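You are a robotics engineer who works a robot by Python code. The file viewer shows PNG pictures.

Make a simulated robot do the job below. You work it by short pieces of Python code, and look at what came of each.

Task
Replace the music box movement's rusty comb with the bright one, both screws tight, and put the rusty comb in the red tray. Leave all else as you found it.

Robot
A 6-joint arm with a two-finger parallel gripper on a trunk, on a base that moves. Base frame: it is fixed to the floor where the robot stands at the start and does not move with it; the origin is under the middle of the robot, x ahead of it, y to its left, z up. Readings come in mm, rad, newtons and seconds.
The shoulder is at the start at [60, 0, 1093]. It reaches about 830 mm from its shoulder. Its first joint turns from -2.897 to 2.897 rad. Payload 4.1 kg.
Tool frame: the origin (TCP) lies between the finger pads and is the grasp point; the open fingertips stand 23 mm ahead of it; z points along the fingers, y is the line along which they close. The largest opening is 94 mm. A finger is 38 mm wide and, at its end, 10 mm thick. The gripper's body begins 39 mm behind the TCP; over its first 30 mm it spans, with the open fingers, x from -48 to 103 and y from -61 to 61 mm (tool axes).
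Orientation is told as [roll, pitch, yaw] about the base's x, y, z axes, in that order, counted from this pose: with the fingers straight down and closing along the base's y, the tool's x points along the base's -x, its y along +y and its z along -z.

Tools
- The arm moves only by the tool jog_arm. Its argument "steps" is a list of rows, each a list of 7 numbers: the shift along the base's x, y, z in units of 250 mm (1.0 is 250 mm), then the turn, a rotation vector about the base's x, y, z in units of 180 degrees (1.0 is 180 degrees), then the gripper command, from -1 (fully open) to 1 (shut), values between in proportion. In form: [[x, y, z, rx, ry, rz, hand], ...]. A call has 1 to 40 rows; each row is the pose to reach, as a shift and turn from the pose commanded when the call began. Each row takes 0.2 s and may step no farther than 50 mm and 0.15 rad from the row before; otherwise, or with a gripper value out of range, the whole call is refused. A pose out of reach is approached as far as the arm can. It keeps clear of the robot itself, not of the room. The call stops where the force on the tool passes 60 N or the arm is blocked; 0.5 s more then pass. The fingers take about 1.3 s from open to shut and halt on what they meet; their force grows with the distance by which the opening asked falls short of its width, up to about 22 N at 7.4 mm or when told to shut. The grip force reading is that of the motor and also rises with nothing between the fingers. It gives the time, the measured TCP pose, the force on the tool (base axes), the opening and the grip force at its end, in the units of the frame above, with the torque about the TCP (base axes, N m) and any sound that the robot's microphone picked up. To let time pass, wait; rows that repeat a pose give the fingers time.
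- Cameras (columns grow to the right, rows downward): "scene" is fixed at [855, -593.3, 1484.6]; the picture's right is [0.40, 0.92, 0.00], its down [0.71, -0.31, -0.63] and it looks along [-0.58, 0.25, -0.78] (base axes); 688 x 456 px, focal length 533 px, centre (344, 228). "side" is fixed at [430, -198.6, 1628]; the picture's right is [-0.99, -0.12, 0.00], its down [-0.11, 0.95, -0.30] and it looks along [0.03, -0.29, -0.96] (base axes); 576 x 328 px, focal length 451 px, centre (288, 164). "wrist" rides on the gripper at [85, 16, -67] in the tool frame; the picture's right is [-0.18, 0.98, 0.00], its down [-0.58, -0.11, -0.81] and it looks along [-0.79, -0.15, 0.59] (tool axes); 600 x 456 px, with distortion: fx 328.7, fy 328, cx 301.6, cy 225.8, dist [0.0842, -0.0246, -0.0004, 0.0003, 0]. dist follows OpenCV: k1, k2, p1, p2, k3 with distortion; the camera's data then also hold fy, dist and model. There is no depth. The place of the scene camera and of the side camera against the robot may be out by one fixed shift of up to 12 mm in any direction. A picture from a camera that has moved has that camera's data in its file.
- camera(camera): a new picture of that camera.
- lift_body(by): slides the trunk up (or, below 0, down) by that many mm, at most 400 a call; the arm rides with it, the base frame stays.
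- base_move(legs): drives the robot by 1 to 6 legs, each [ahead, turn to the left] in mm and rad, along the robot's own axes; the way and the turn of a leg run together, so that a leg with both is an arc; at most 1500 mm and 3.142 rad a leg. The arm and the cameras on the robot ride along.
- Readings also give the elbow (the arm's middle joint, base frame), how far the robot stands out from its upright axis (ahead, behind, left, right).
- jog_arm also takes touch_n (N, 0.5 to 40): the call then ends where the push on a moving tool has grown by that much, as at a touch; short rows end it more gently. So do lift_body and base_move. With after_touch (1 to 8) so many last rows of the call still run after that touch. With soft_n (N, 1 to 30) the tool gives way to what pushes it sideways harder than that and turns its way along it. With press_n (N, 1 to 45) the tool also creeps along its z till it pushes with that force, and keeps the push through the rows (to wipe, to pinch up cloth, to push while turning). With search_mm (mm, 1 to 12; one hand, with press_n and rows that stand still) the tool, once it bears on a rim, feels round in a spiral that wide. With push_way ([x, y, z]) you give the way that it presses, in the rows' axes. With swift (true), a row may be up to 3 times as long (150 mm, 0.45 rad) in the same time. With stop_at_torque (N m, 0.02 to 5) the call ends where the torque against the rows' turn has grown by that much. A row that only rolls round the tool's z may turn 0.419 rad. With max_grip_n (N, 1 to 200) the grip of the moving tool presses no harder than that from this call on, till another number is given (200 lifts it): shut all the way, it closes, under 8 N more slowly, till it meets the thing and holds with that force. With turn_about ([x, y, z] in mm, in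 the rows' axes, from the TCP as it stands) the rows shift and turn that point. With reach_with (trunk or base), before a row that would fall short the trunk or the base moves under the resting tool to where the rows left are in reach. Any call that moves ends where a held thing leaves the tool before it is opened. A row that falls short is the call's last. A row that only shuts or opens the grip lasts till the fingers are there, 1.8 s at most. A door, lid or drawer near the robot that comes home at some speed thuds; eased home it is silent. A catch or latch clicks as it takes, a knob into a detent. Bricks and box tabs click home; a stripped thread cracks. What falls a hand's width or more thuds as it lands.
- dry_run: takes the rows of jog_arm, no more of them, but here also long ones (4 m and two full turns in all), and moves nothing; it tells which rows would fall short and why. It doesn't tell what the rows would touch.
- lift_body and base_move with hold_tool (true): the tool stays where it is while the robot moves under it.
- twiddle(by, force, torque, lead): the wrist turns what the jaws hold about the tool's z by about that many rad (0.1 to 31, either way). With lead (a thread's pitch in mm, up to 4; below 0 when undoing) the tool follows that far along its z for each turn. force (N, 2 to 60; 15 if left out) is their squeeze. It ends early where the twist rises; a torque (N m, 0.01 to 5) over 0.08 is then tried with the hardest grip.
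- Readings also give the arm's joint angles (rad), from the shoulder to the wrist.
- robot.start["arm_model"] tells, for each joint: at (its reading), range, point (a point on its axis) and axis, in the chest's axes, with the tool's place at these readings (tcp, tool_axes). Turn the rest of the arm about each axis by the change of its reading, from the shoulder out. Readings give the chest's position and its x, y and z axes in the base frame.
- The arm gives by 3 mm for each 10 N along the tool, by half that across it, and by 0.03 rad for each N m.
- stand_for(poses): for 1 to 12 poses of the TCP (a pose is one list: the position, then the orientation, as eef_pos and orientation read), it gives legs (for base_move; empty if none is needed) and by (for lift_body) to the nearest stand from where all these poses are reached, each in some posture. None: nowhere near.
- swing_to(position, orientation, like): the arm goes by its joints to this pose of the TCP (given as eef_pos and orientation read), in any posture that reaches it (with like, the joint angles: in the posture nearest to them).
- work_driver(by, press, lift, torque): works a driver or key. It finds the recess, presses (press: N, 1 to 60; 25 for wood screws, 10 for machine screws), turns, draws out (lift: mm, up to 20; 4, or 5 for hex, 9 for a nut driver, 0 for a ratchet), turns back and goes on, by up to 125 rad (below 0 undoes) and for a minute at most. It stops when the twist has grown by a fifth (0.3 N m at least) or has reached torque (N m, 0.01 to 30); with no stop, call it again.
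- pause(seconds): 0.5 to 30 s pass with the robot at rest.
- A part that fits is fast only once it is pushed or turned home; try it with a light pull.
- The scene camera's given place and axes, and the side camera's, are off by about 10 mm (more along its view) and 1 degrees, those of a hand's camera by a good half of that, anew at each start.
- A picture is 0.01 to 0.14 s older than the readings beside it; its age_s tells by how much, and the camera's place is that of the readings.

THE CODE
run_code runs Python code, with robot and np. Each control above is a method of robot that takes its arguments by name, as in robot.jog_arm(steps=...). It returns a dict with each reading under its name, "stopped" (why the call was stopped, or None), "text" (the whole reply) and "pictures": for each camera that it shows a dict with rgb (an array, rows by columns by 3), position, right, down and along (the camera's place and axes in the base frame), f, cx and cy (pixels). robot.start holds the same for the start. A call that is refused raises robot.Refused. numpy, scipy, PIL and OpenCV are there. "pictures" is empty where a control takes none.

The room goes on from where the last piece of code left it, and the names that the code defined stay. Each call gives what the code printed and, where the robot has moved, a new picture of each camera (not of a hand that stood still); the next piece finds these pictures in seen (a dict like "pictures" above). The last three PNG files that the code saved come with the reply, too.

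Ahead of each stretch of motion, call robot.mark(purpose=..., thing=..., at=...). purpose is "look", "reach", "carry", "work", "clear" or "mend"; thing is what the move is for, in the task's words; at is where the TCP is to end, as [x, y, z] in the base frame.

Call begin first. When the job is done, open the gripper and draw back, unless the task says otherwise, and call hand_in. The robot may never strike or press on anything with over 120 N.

Request:
begin()

```text
The code runs in /workdir/runs/start0.
time_s: 0.0
eef_pos: [186.2, -403.6, 1064.5]
orientation: [-0.001, -0.002, 0.0]
ft_force: [0.2, 1.0, 0.4]
moment: [0.01, -0.04, -0.01]
grip_width: 94.1
finger_force: 0.0
joint angles: [1.248, 0.274, 0.0, 1.845, -0.007, 1.025, -1.244]
elbow: [95.6, -113.8, 1384.7]
trunk travel left (down, up): [-523.0, 67.0]
robot x, y, heading: [-1.2, -1.5, 0.0]
stands out: [255.0, 257.0, 268.0, 465.0]
chest position: [-9.4, -0.7, 1094.1]
chest axes: [[1.0, 0.0, 0.0077], [0.0, 1.0, 0.0], [-0.0077, 0.0, 1.0]]
at 0 s; pictures: scene, wrist, side
```

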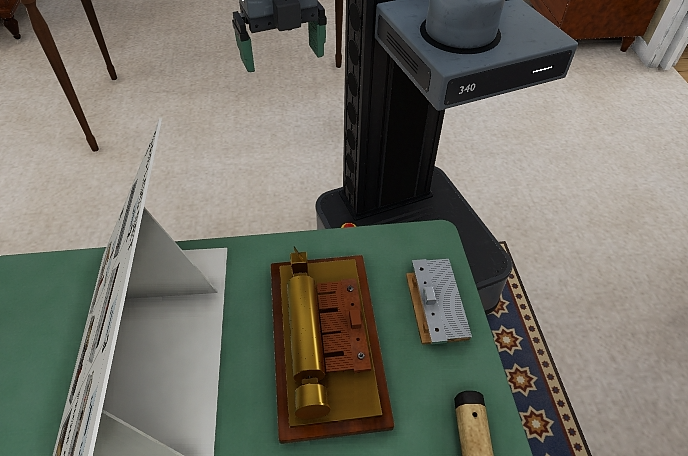

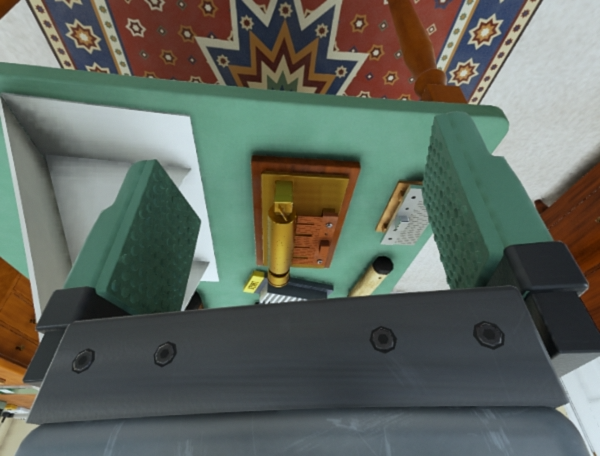

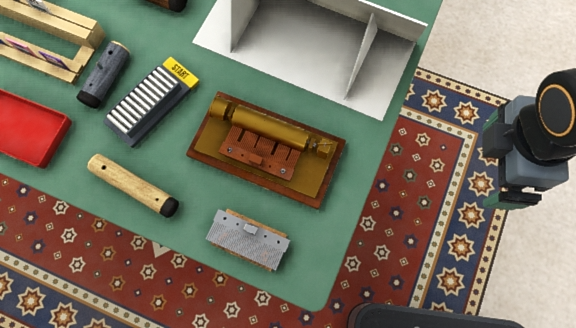

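```python
from PIL import Image
import cv2
s=robot.start
print(s.keys())
print(s['arm_model'])
for k,p in s['pictures'].items():
    print(k,{a:(b if a!='rgb' else b.shape) for a,b in p.items()})
    Image.fromarray(p['rgb']).resize((p['rgb'].shape[1]*3,p['rgb'].shape[0]*3),Image.LANCZOS).save(k+'.png')
```

```text
dict_keys(['stopped', 'text', 'time_s', 'eef_pos', 'orientation', 'ft_force', 'moment', 'grip_width', 'finger_force', 'joint angles', 'elbow', 'trunk travel left (down, up)', 'robot x, y, heading', 'stands out', 'chest position', 'chest axes', 'pictures', 'arm_model'])
{'at': [1.24826, 0.27402, 0.0, 1.84429, -0.00768, 1.02503, -1.24425], 'range': [[-2.86234, 2.86234], [-1.46608, 2.05949], [0.0, 0.0], [0.03491, 2.56563], [-2.86234, 2.86234], [-2.00713, 2.00713], [-3.00197, 3.00197]], 'point': [[67.2, 0.0, -162.8], [68.4, 0.0, -1.9], [77.2, -24.0, 88.2], [108.5, -113.1, 288.5], [143.5, -218.3, 263.0], [204.6, -403.8, 143.3], [203.6, -403.8, 73.4]], 'axis': [[-0.0077, 0.0, -1.0], [0.9484, 0.317, -0.0073], [0.0, 0.0, 0.0], [0.9484, 0.317, -0.0073], [0.2667, -0.8098, -0.5226], [0.9471, 0.3208, -0.0138], [-0.0145, -0.0004, -0.9999]], 'slides': [False, False, False, False, False, False, False], 'tcp': [202.0, -403.9, -33.6], 'tool_axes': [[-0.9999, 0.0001, 0.0145], [0.0001, 1.0, -0.0004], [-0.0145, -0.0004, -0.9999]]}
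scene {'position': array([ 855. , -593.3, 1484.6]), 'right': array([0.3973, 0.9177, 0.    ]), 'down': array([ 0.7116, -0.3081, -0.6314]), 'along': array([-0.5795,  0.2509, -0.7754]), 'f': 532.9, 'cx': 344.0, 'cy': 228.0, 'age_s': 0.098, 'rgb': (456, 688, 3)}
wrist {'position': array([ 102. , -387.6, 1131.9]), 'right': array([ 1.846e-01,  9.828e-01, -3.000e-04]), 'down': array([ 0.5809, -0.1089,  0.8066]), 'along': array([ 0.7928, -0.1491, -0.5911]), 'f': 328.7, 'cx': 301.6, 'cy': 225.8, 'fy': 328.0, 'dist': array([ 0.0842, -0.0246, -0.0004,  0.0003,  0.    ]), 'model': 'radial', 'age_s': 0.121, 'rgb': (456, 600, 3)}
side {'position': array([ 430. , -198.6, 1628. ]), 'right': array([-0.9931, -0.1177,  0.    ]), 'down': array([-0.1124,  0.9486, -0.2959]), 'along': array([ 0.0348, -0.2938, -0.9552]), 'f': 450.6, 'cx': 288.0, 'cy': 164.0, 'age_s': 0.11, 'rgb': (328, 576, 3)}
at 0 s; pictures: wrist.png, side.png
```

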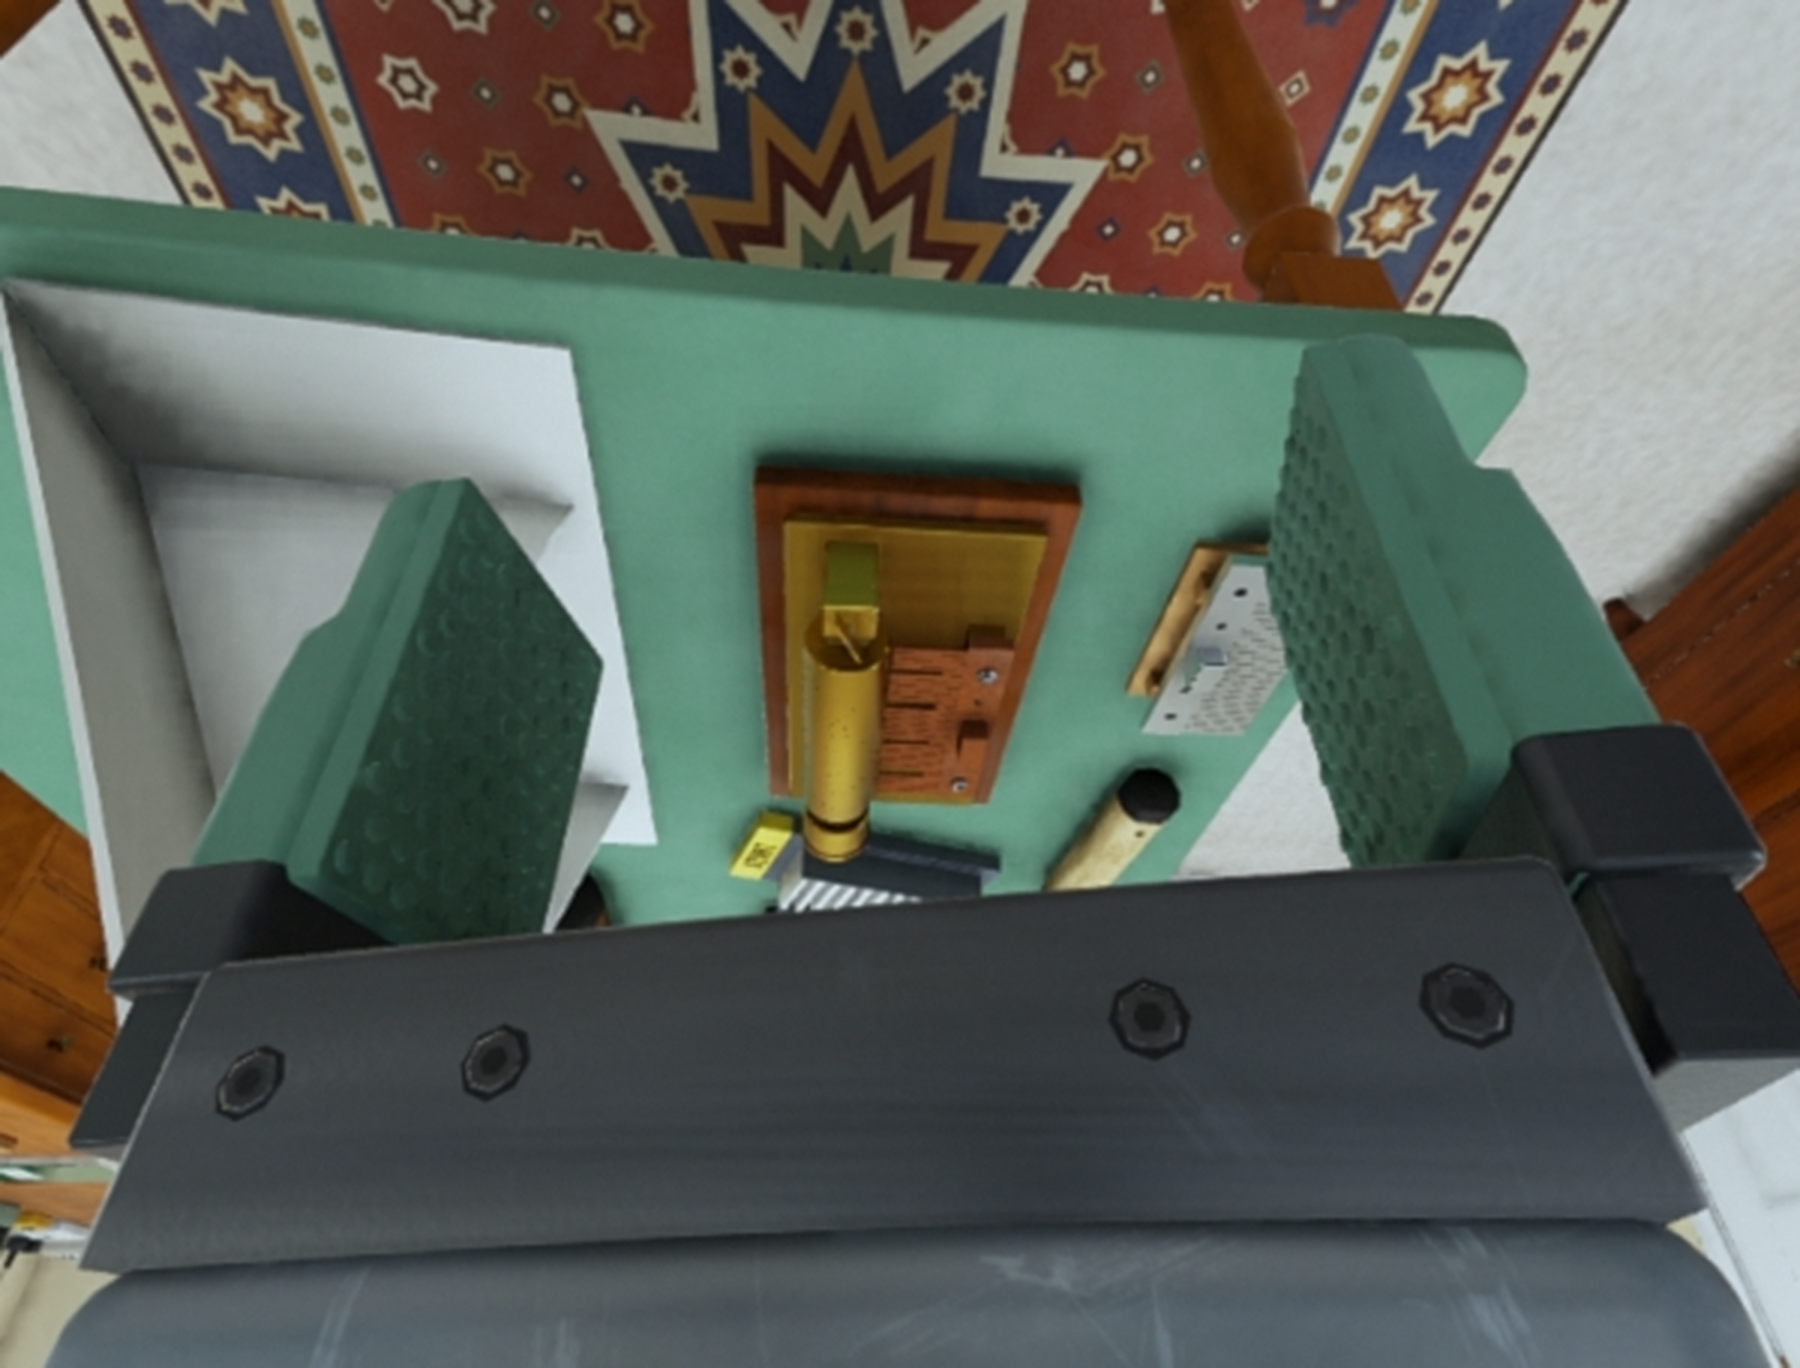

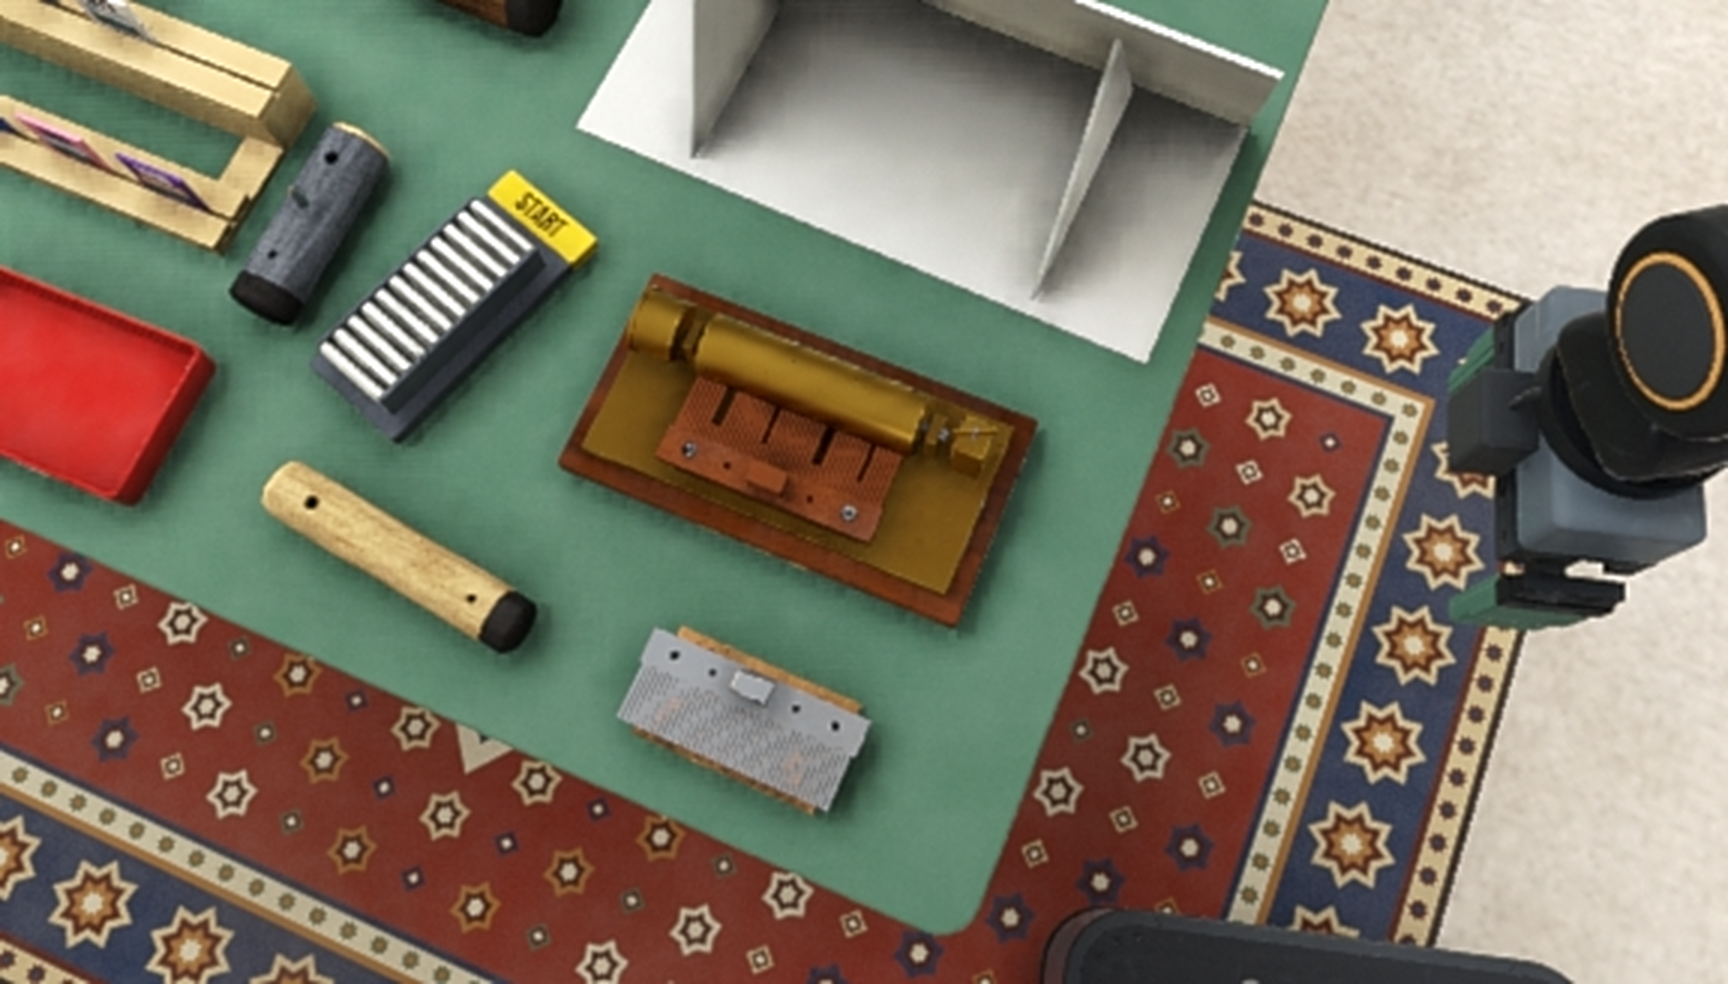

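```python
def crop(p,box,sc,name):
    im=Image.fromarray(p['rgb'] if isinstance(p,dict) else p).crop(box)
    im.resize((int(im.width*sc),int(im.height*sc)),Image.BICUBIC).save(name)
P0=s['pictures']
crop(P0['scene'],(250,220,530,456),6,'a.png')
crop(P0['side'],(180,80,360,290),7,'b.png')
crop(P0['wrist'],(230,140,450,310),7,'c.png')
```

```text
at 0 s; pictures: a.png, b.png, c.png
```

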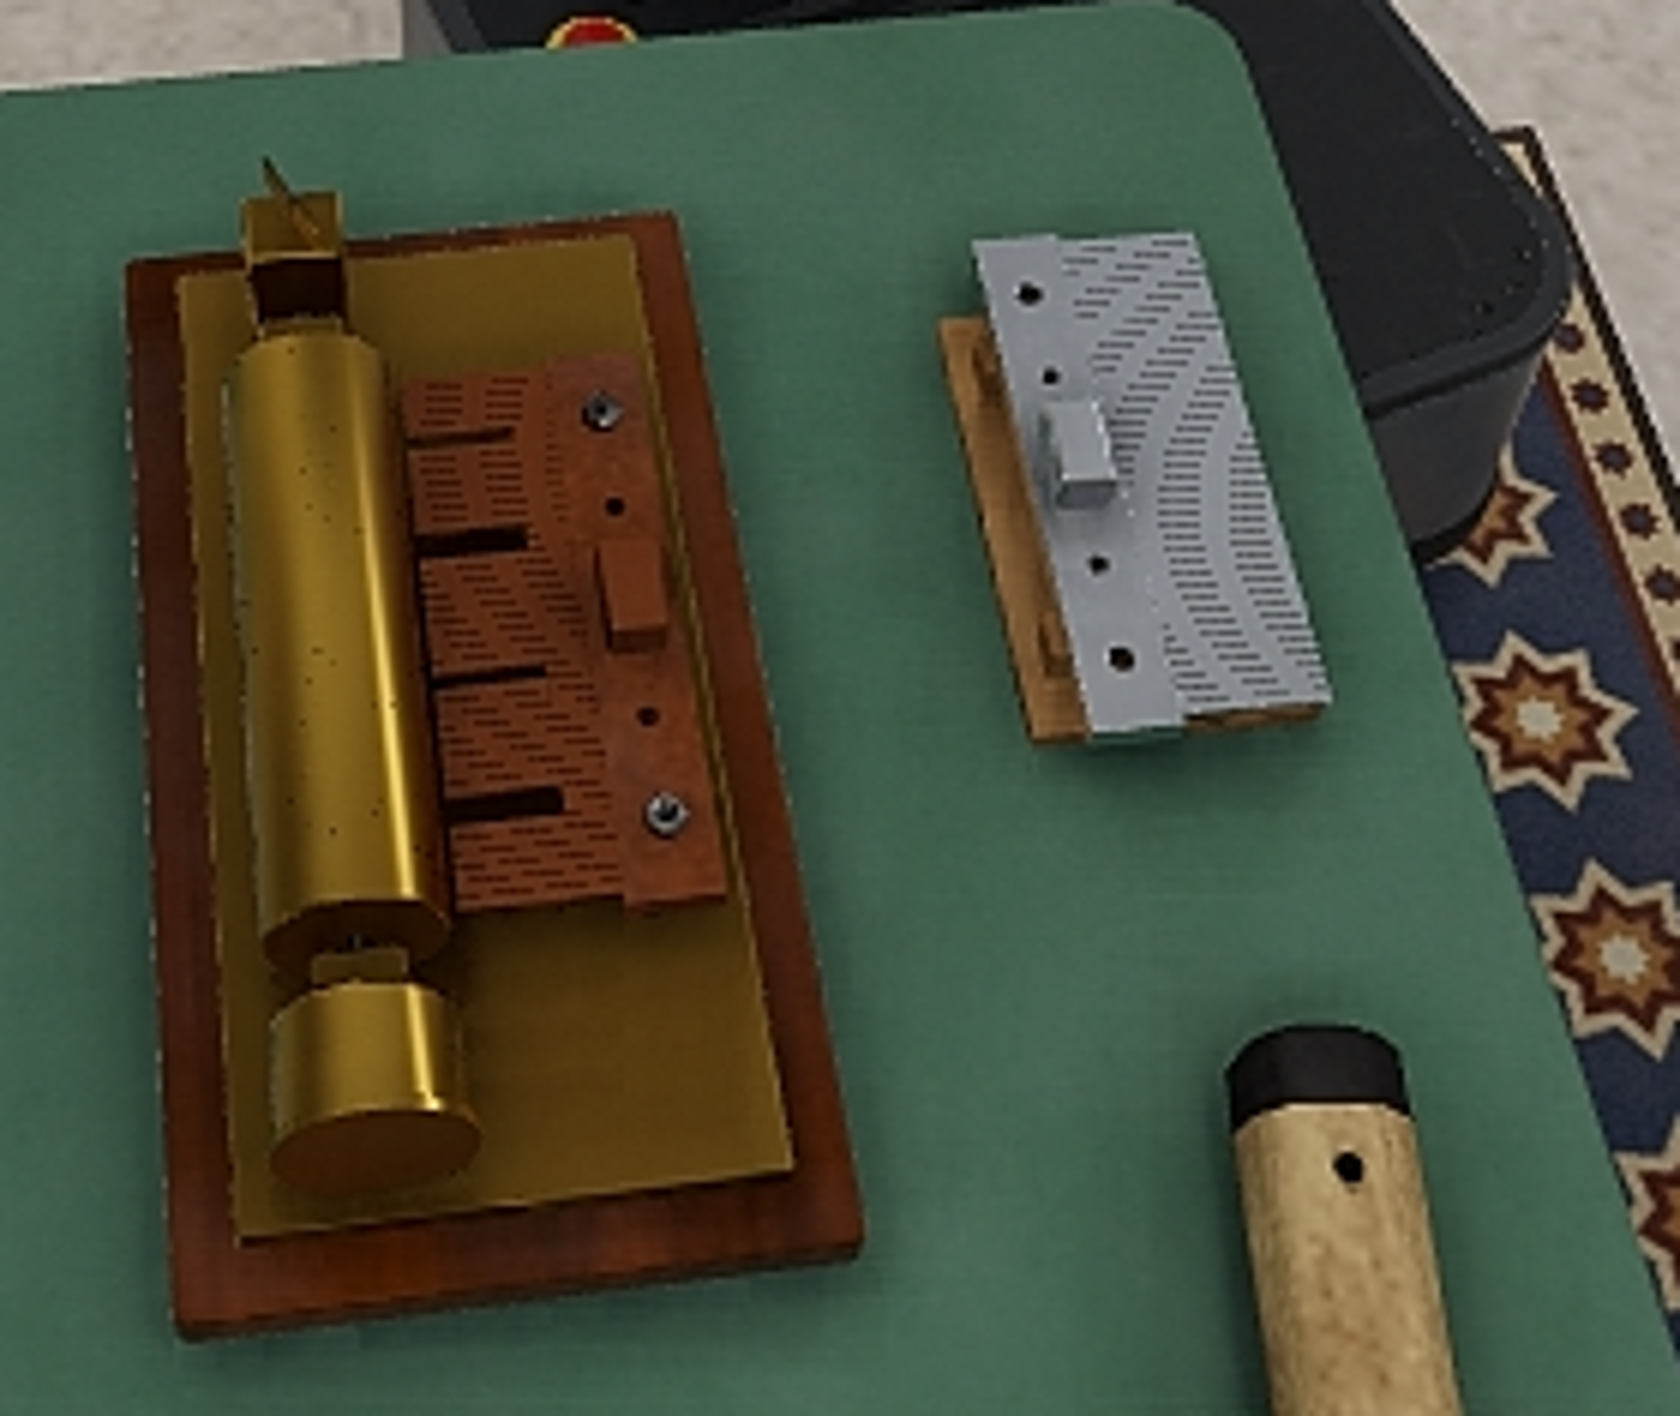

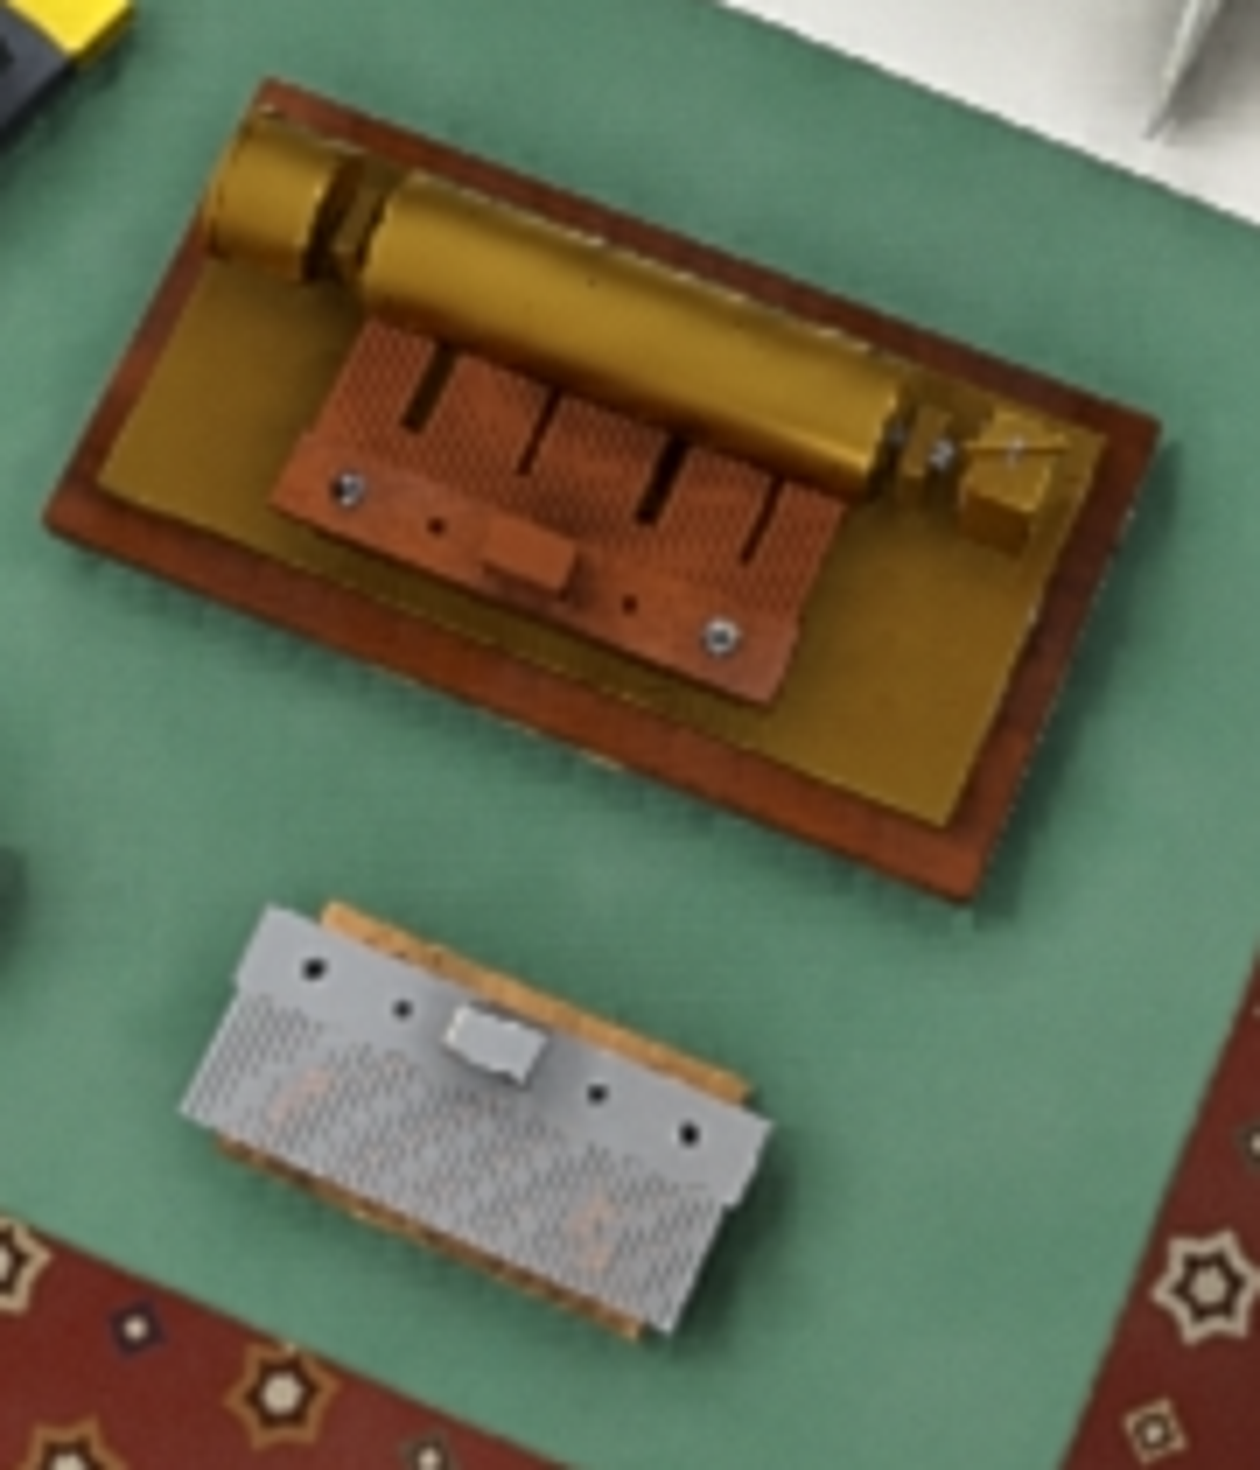

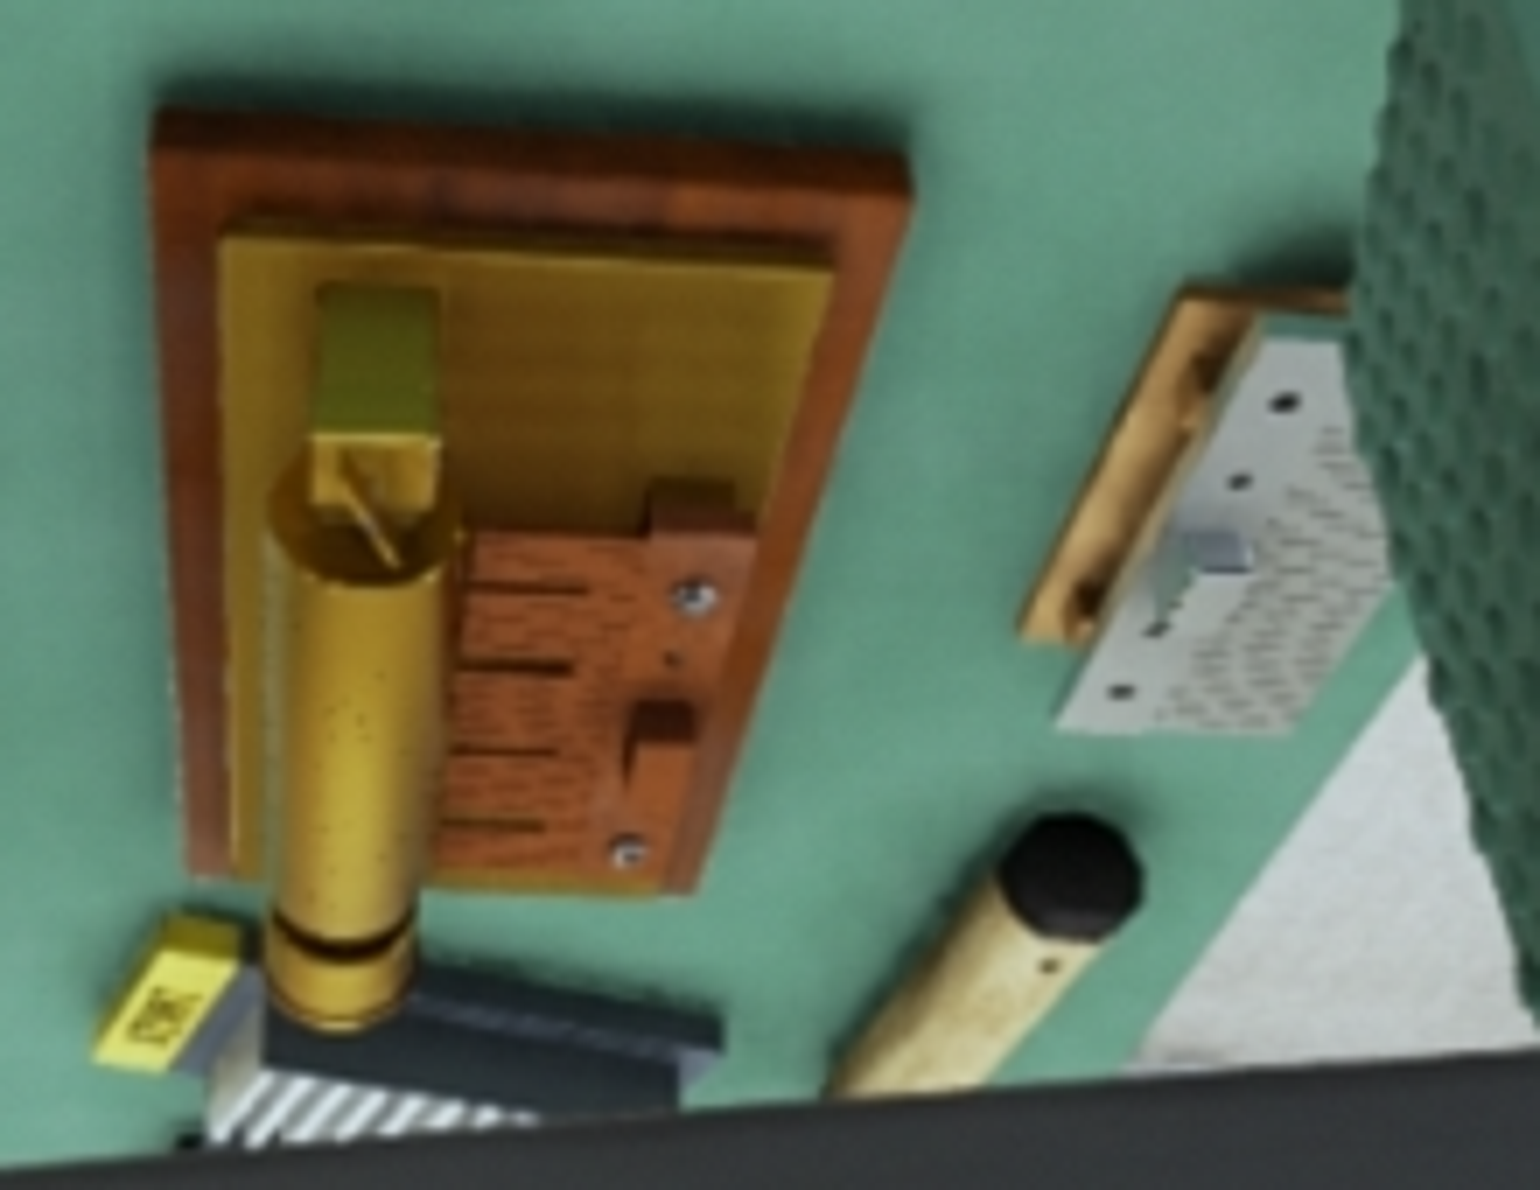

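View /workdir/runs/start0/scene.png

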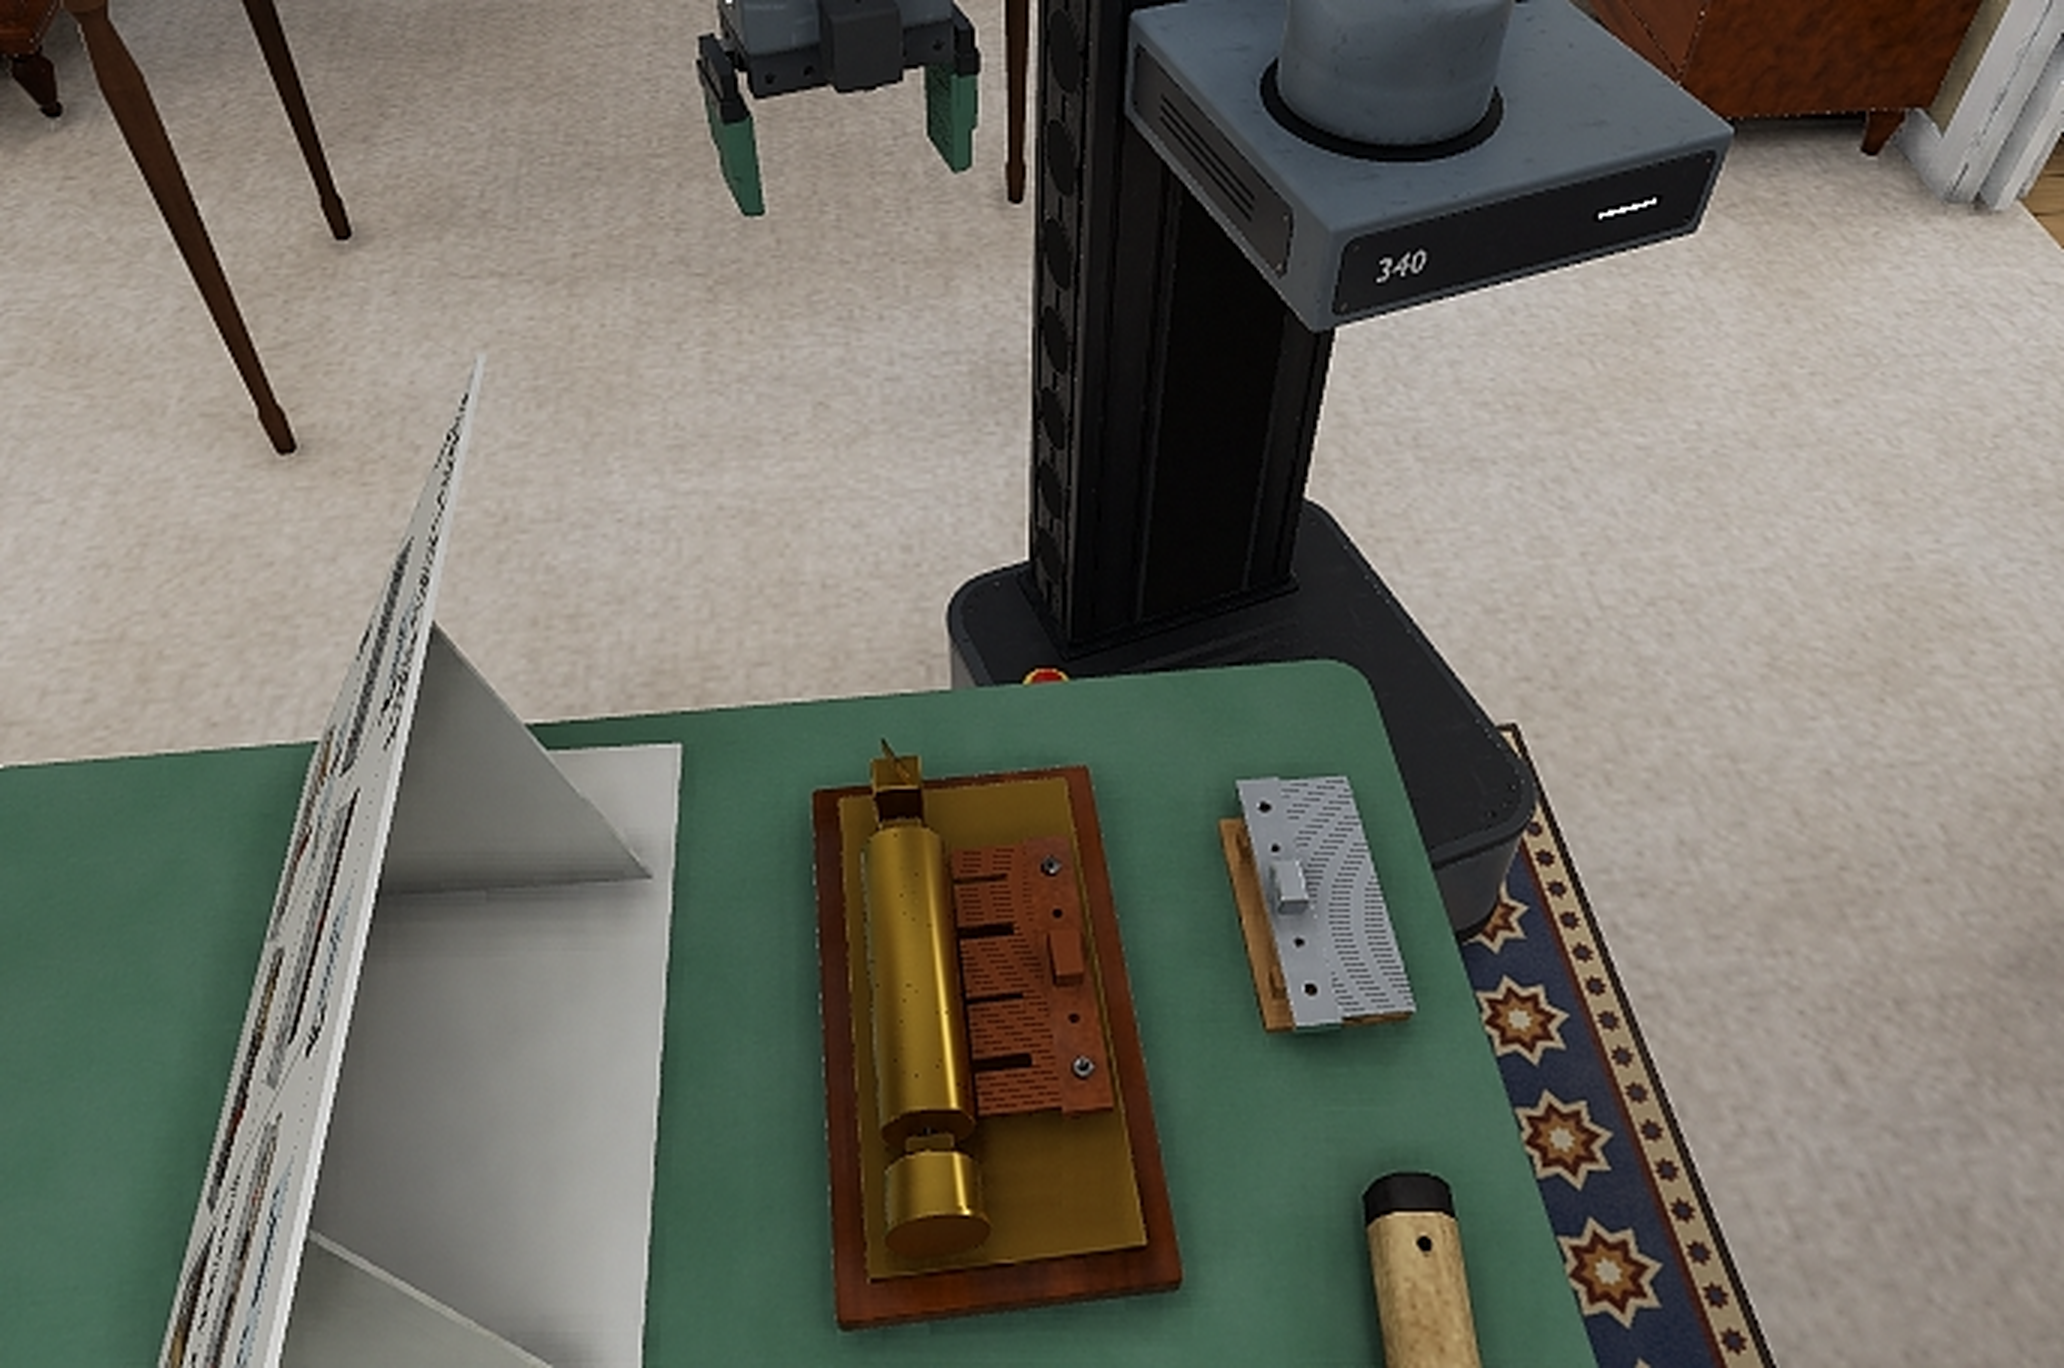

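```python
from scipy.spatial.transform import Rotation as Rot
from scipy.optimize import least_squares
np.set_printoptions(precision=2,suppress=True,linewidth=150)
def ray(p,u,v):
    if 'dist' in p:
        K=np.array([[p['f'],0,p['cx']],[0,p['fy'],p['cy']],[0,0,1]])
        x,y=cv2.undistortPointsIter(np.array([[[u,v]]],float),K,np.array(p['dist'],float),None,None,(3,50,1e-10))[0,0]
    else:
        x,y=(u-p['cx'])/p['f'],(v-p['cy'])/p['f']
    d=np.array(p['right'])*x+np.array(p['down'])*y+np.array(p['along'])
    return np.array(p['position'],float),d/np.linalg.norm(d)
def proj(p,X):
    X=np.atleast_2d(X)-p['position']
    z=X@p['along'];x=X@p['right']/z;y=X@p['down']/z
    if 'dist' in p:
        k1,k2,p1,p2,k3=p['dist'];r2=x*x+y*y;k=1+k1*r2+k2*r2**2+k3*r2**3
        x,y=x*k+2*p1*x*y+p2*(r2+2*x*x),y*k+p1*(r2+2*y*y)+2*p2*x*y
    return np.stack([x*p['f']+p['cx'],y*p.get('fy',p['f'])+p['cy']],-1).squeeze()
def tri(obs):
    A=np.zeros((3,3));b=np.zeros(3)
    for p,u,v in obs:
        o,d=ray(p,u,v);M=np.eye(3)-np.outer(d,d);A+=M;b+=M@o
    X=np.linalg.solve(A,b)
    return X,[np.round(proj(p,X)-[u,v],1) for p,u,v in obs]
def onz(p,u,v,z):
    o,d=ray(p,u,v);return o+d*(z-o[2])/d[2]
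A=lambda x,y:(P0['scene'],250+x/6,220+y/6)
B=lambda x,y:(P0['side'],180+x/7,80+y/7)
C=lambda x,y:(P0['wrist'],230+x/7,140+y/7)
pts={'s1':[A(601,411),B(720,637),C(695,597)],'s2':[A(667,814),B(348,488),C(628,853)],
'h1':[A(1029,293),B(689,1134),C(1285,402)],'h4':[A(1121,658),B(314,969),C(1121,691)],
'h2':[A(1050,376),B(597,1094),C(1240,481)],'h3':[A(1099,564),B(402,1009),C(1156,629)],
'brass1':[A(632,236),B(944,826),C(833,270)],'brass2':[A(178,279),B(1105,436),C(220,238)],'brass3':[A(792,1166),B(97,484)],
'wood1':[A(675,211),B(972,897),C(915,195)],'wood2':[A(125,262),B(1161,421),C(148,152)],
'cb1':[A(972,241),B(773,1125),C(1262,338)],'cb2':[A(1089,733),B(269,904),C(1056,726)],'cb3':[A(1333,700),B(180,1110),C(1290,735)]}
for k,o in pts.items(): print(k,*tri(o))
```

```text
s1 [ 476.05 -421.55  850.86] [array([-1.2, -5.7]), array([-5.7,  0.4]), array([-2.5, -3.5])]
s2 [ 576.39 -450.07  851.29] [array([-1.1, -5.8]), array([-5.3,  0.5]), array([-2.4, -2.7])]
h1 [ 469.9  -300.31  822.43] [array([-1.3, -5.4]), array([-6. , -0.7]), array([-1.3, -4.2])]
h4 [ 570.08 -330.26  822.47] [array([-1.1, -5.6]), array([-5.4, -0.3]), array([-1.9, -3.2])]
h2 [ 494.15 -307.49  822.32] [array([-1.2, -5.5]), array([-5.8, -0.6]), array([-1.5, -4. ])]
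h3 [ 546.08 -322.79  822.29] [array([-1.2, -5.4]), array([-5.4, -0.3]), array([-1.7, -3.3])]
brass1 [ 414.25 -385.97  823.84] [array([-1.5, -5.5]), array([-6.2, -0.1]), array([-1.8, -4.4])]
brass2 [ 382.63 -496.64  826.33] [array([-0.9, -5.7]), array([-6.4,  0.5]), array([-3.3, -4.4])]
brass3 [ 646.44 -455.3   808.76] [array([-3.7, -1.4]), array([-2. ,  1.6])]
wood1 [ 405.51 -369.8   815.74] [array([-1.6, -5.7]), array([-6.6, -0.1]), array([-1.8, -4.7])]
wood2 [ 367.12 -506.01  818.46] [array([-0.6, -5.5]), array([-6.3,  0.3]), array([-3.4, -4.5])]
cb1 [ 449.49 -305.65  822.25] [array([-1.2, -5.5]), array([-6.2, -1. ]), array([-1. , -4.7])]
cb2 [ 584.04 -345.7   821.77] [array([-0.6, -5.6]), array([-5.1, -0.2]), array([-2.3, -3. ])]
cb3 [ 598.39 -290.33  821.41] [array([-1.2, -5.7]), array([-5.5, -0.1]), array([-2.2, -3.1])]
at 0 s; pictures: none, as the robot has not moved
```

```python
def topview(p,z,x0=0,x1=1400,y0=-1500,y1=100,res=2):
    xs=np.arange(x1,x0,-res);ys=np.arange(y1,y0,-res)
    X,Y=np.meshgrid(xs,ys,indexing='ij')
    W=np.stack([X,Y,np.full(X.shape,z)],-1).reshape(-1,3)
    uv=proj(p,W).reshape(X.shape+(2,)).astype(np.float32)
    D=W-p['position'];zz=D@p['along'];bad=(zz/np.linalg.norm(D,axis=1)<0.6).reshape(X.shape)
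    im=cv2.remap(p['rgb'],uv[...,0]-.5,uv[...,1]-.5,cv2.INTER_CUBIC);im[bad]=0
    return im
ims=[]
for k in ['scene','side','wrist']:
    im=topview(P0[k],800).copy()
    for x in range(0,1401,200):
        cv2.line(im,(0,(1400-x)//2),(800,(1400-x)//2),(255,255,0),1);cv2.putText(im,str(x),(0,(1400-x)//2-2),0,.4,(255,255,255))
    for y in range(0,-1500,-200):
        cv2.line(im,((100-y)//2,0),((100-y)//2,700),(255,255,0),1);cv2.putText(im,str(y),((100-y)//2,12),0,.4,(255,255,255))
    ims.append(im)
Image.fromarray(np.hstack(ims)).save('a.png')
crop(P0['wrist'],(0,250,220,456),6,'b.png')
crop(P0['side'],(0,0,220,180),7,'c.png')
```

```text
at 0 s; pictures: b.png, c.png
```

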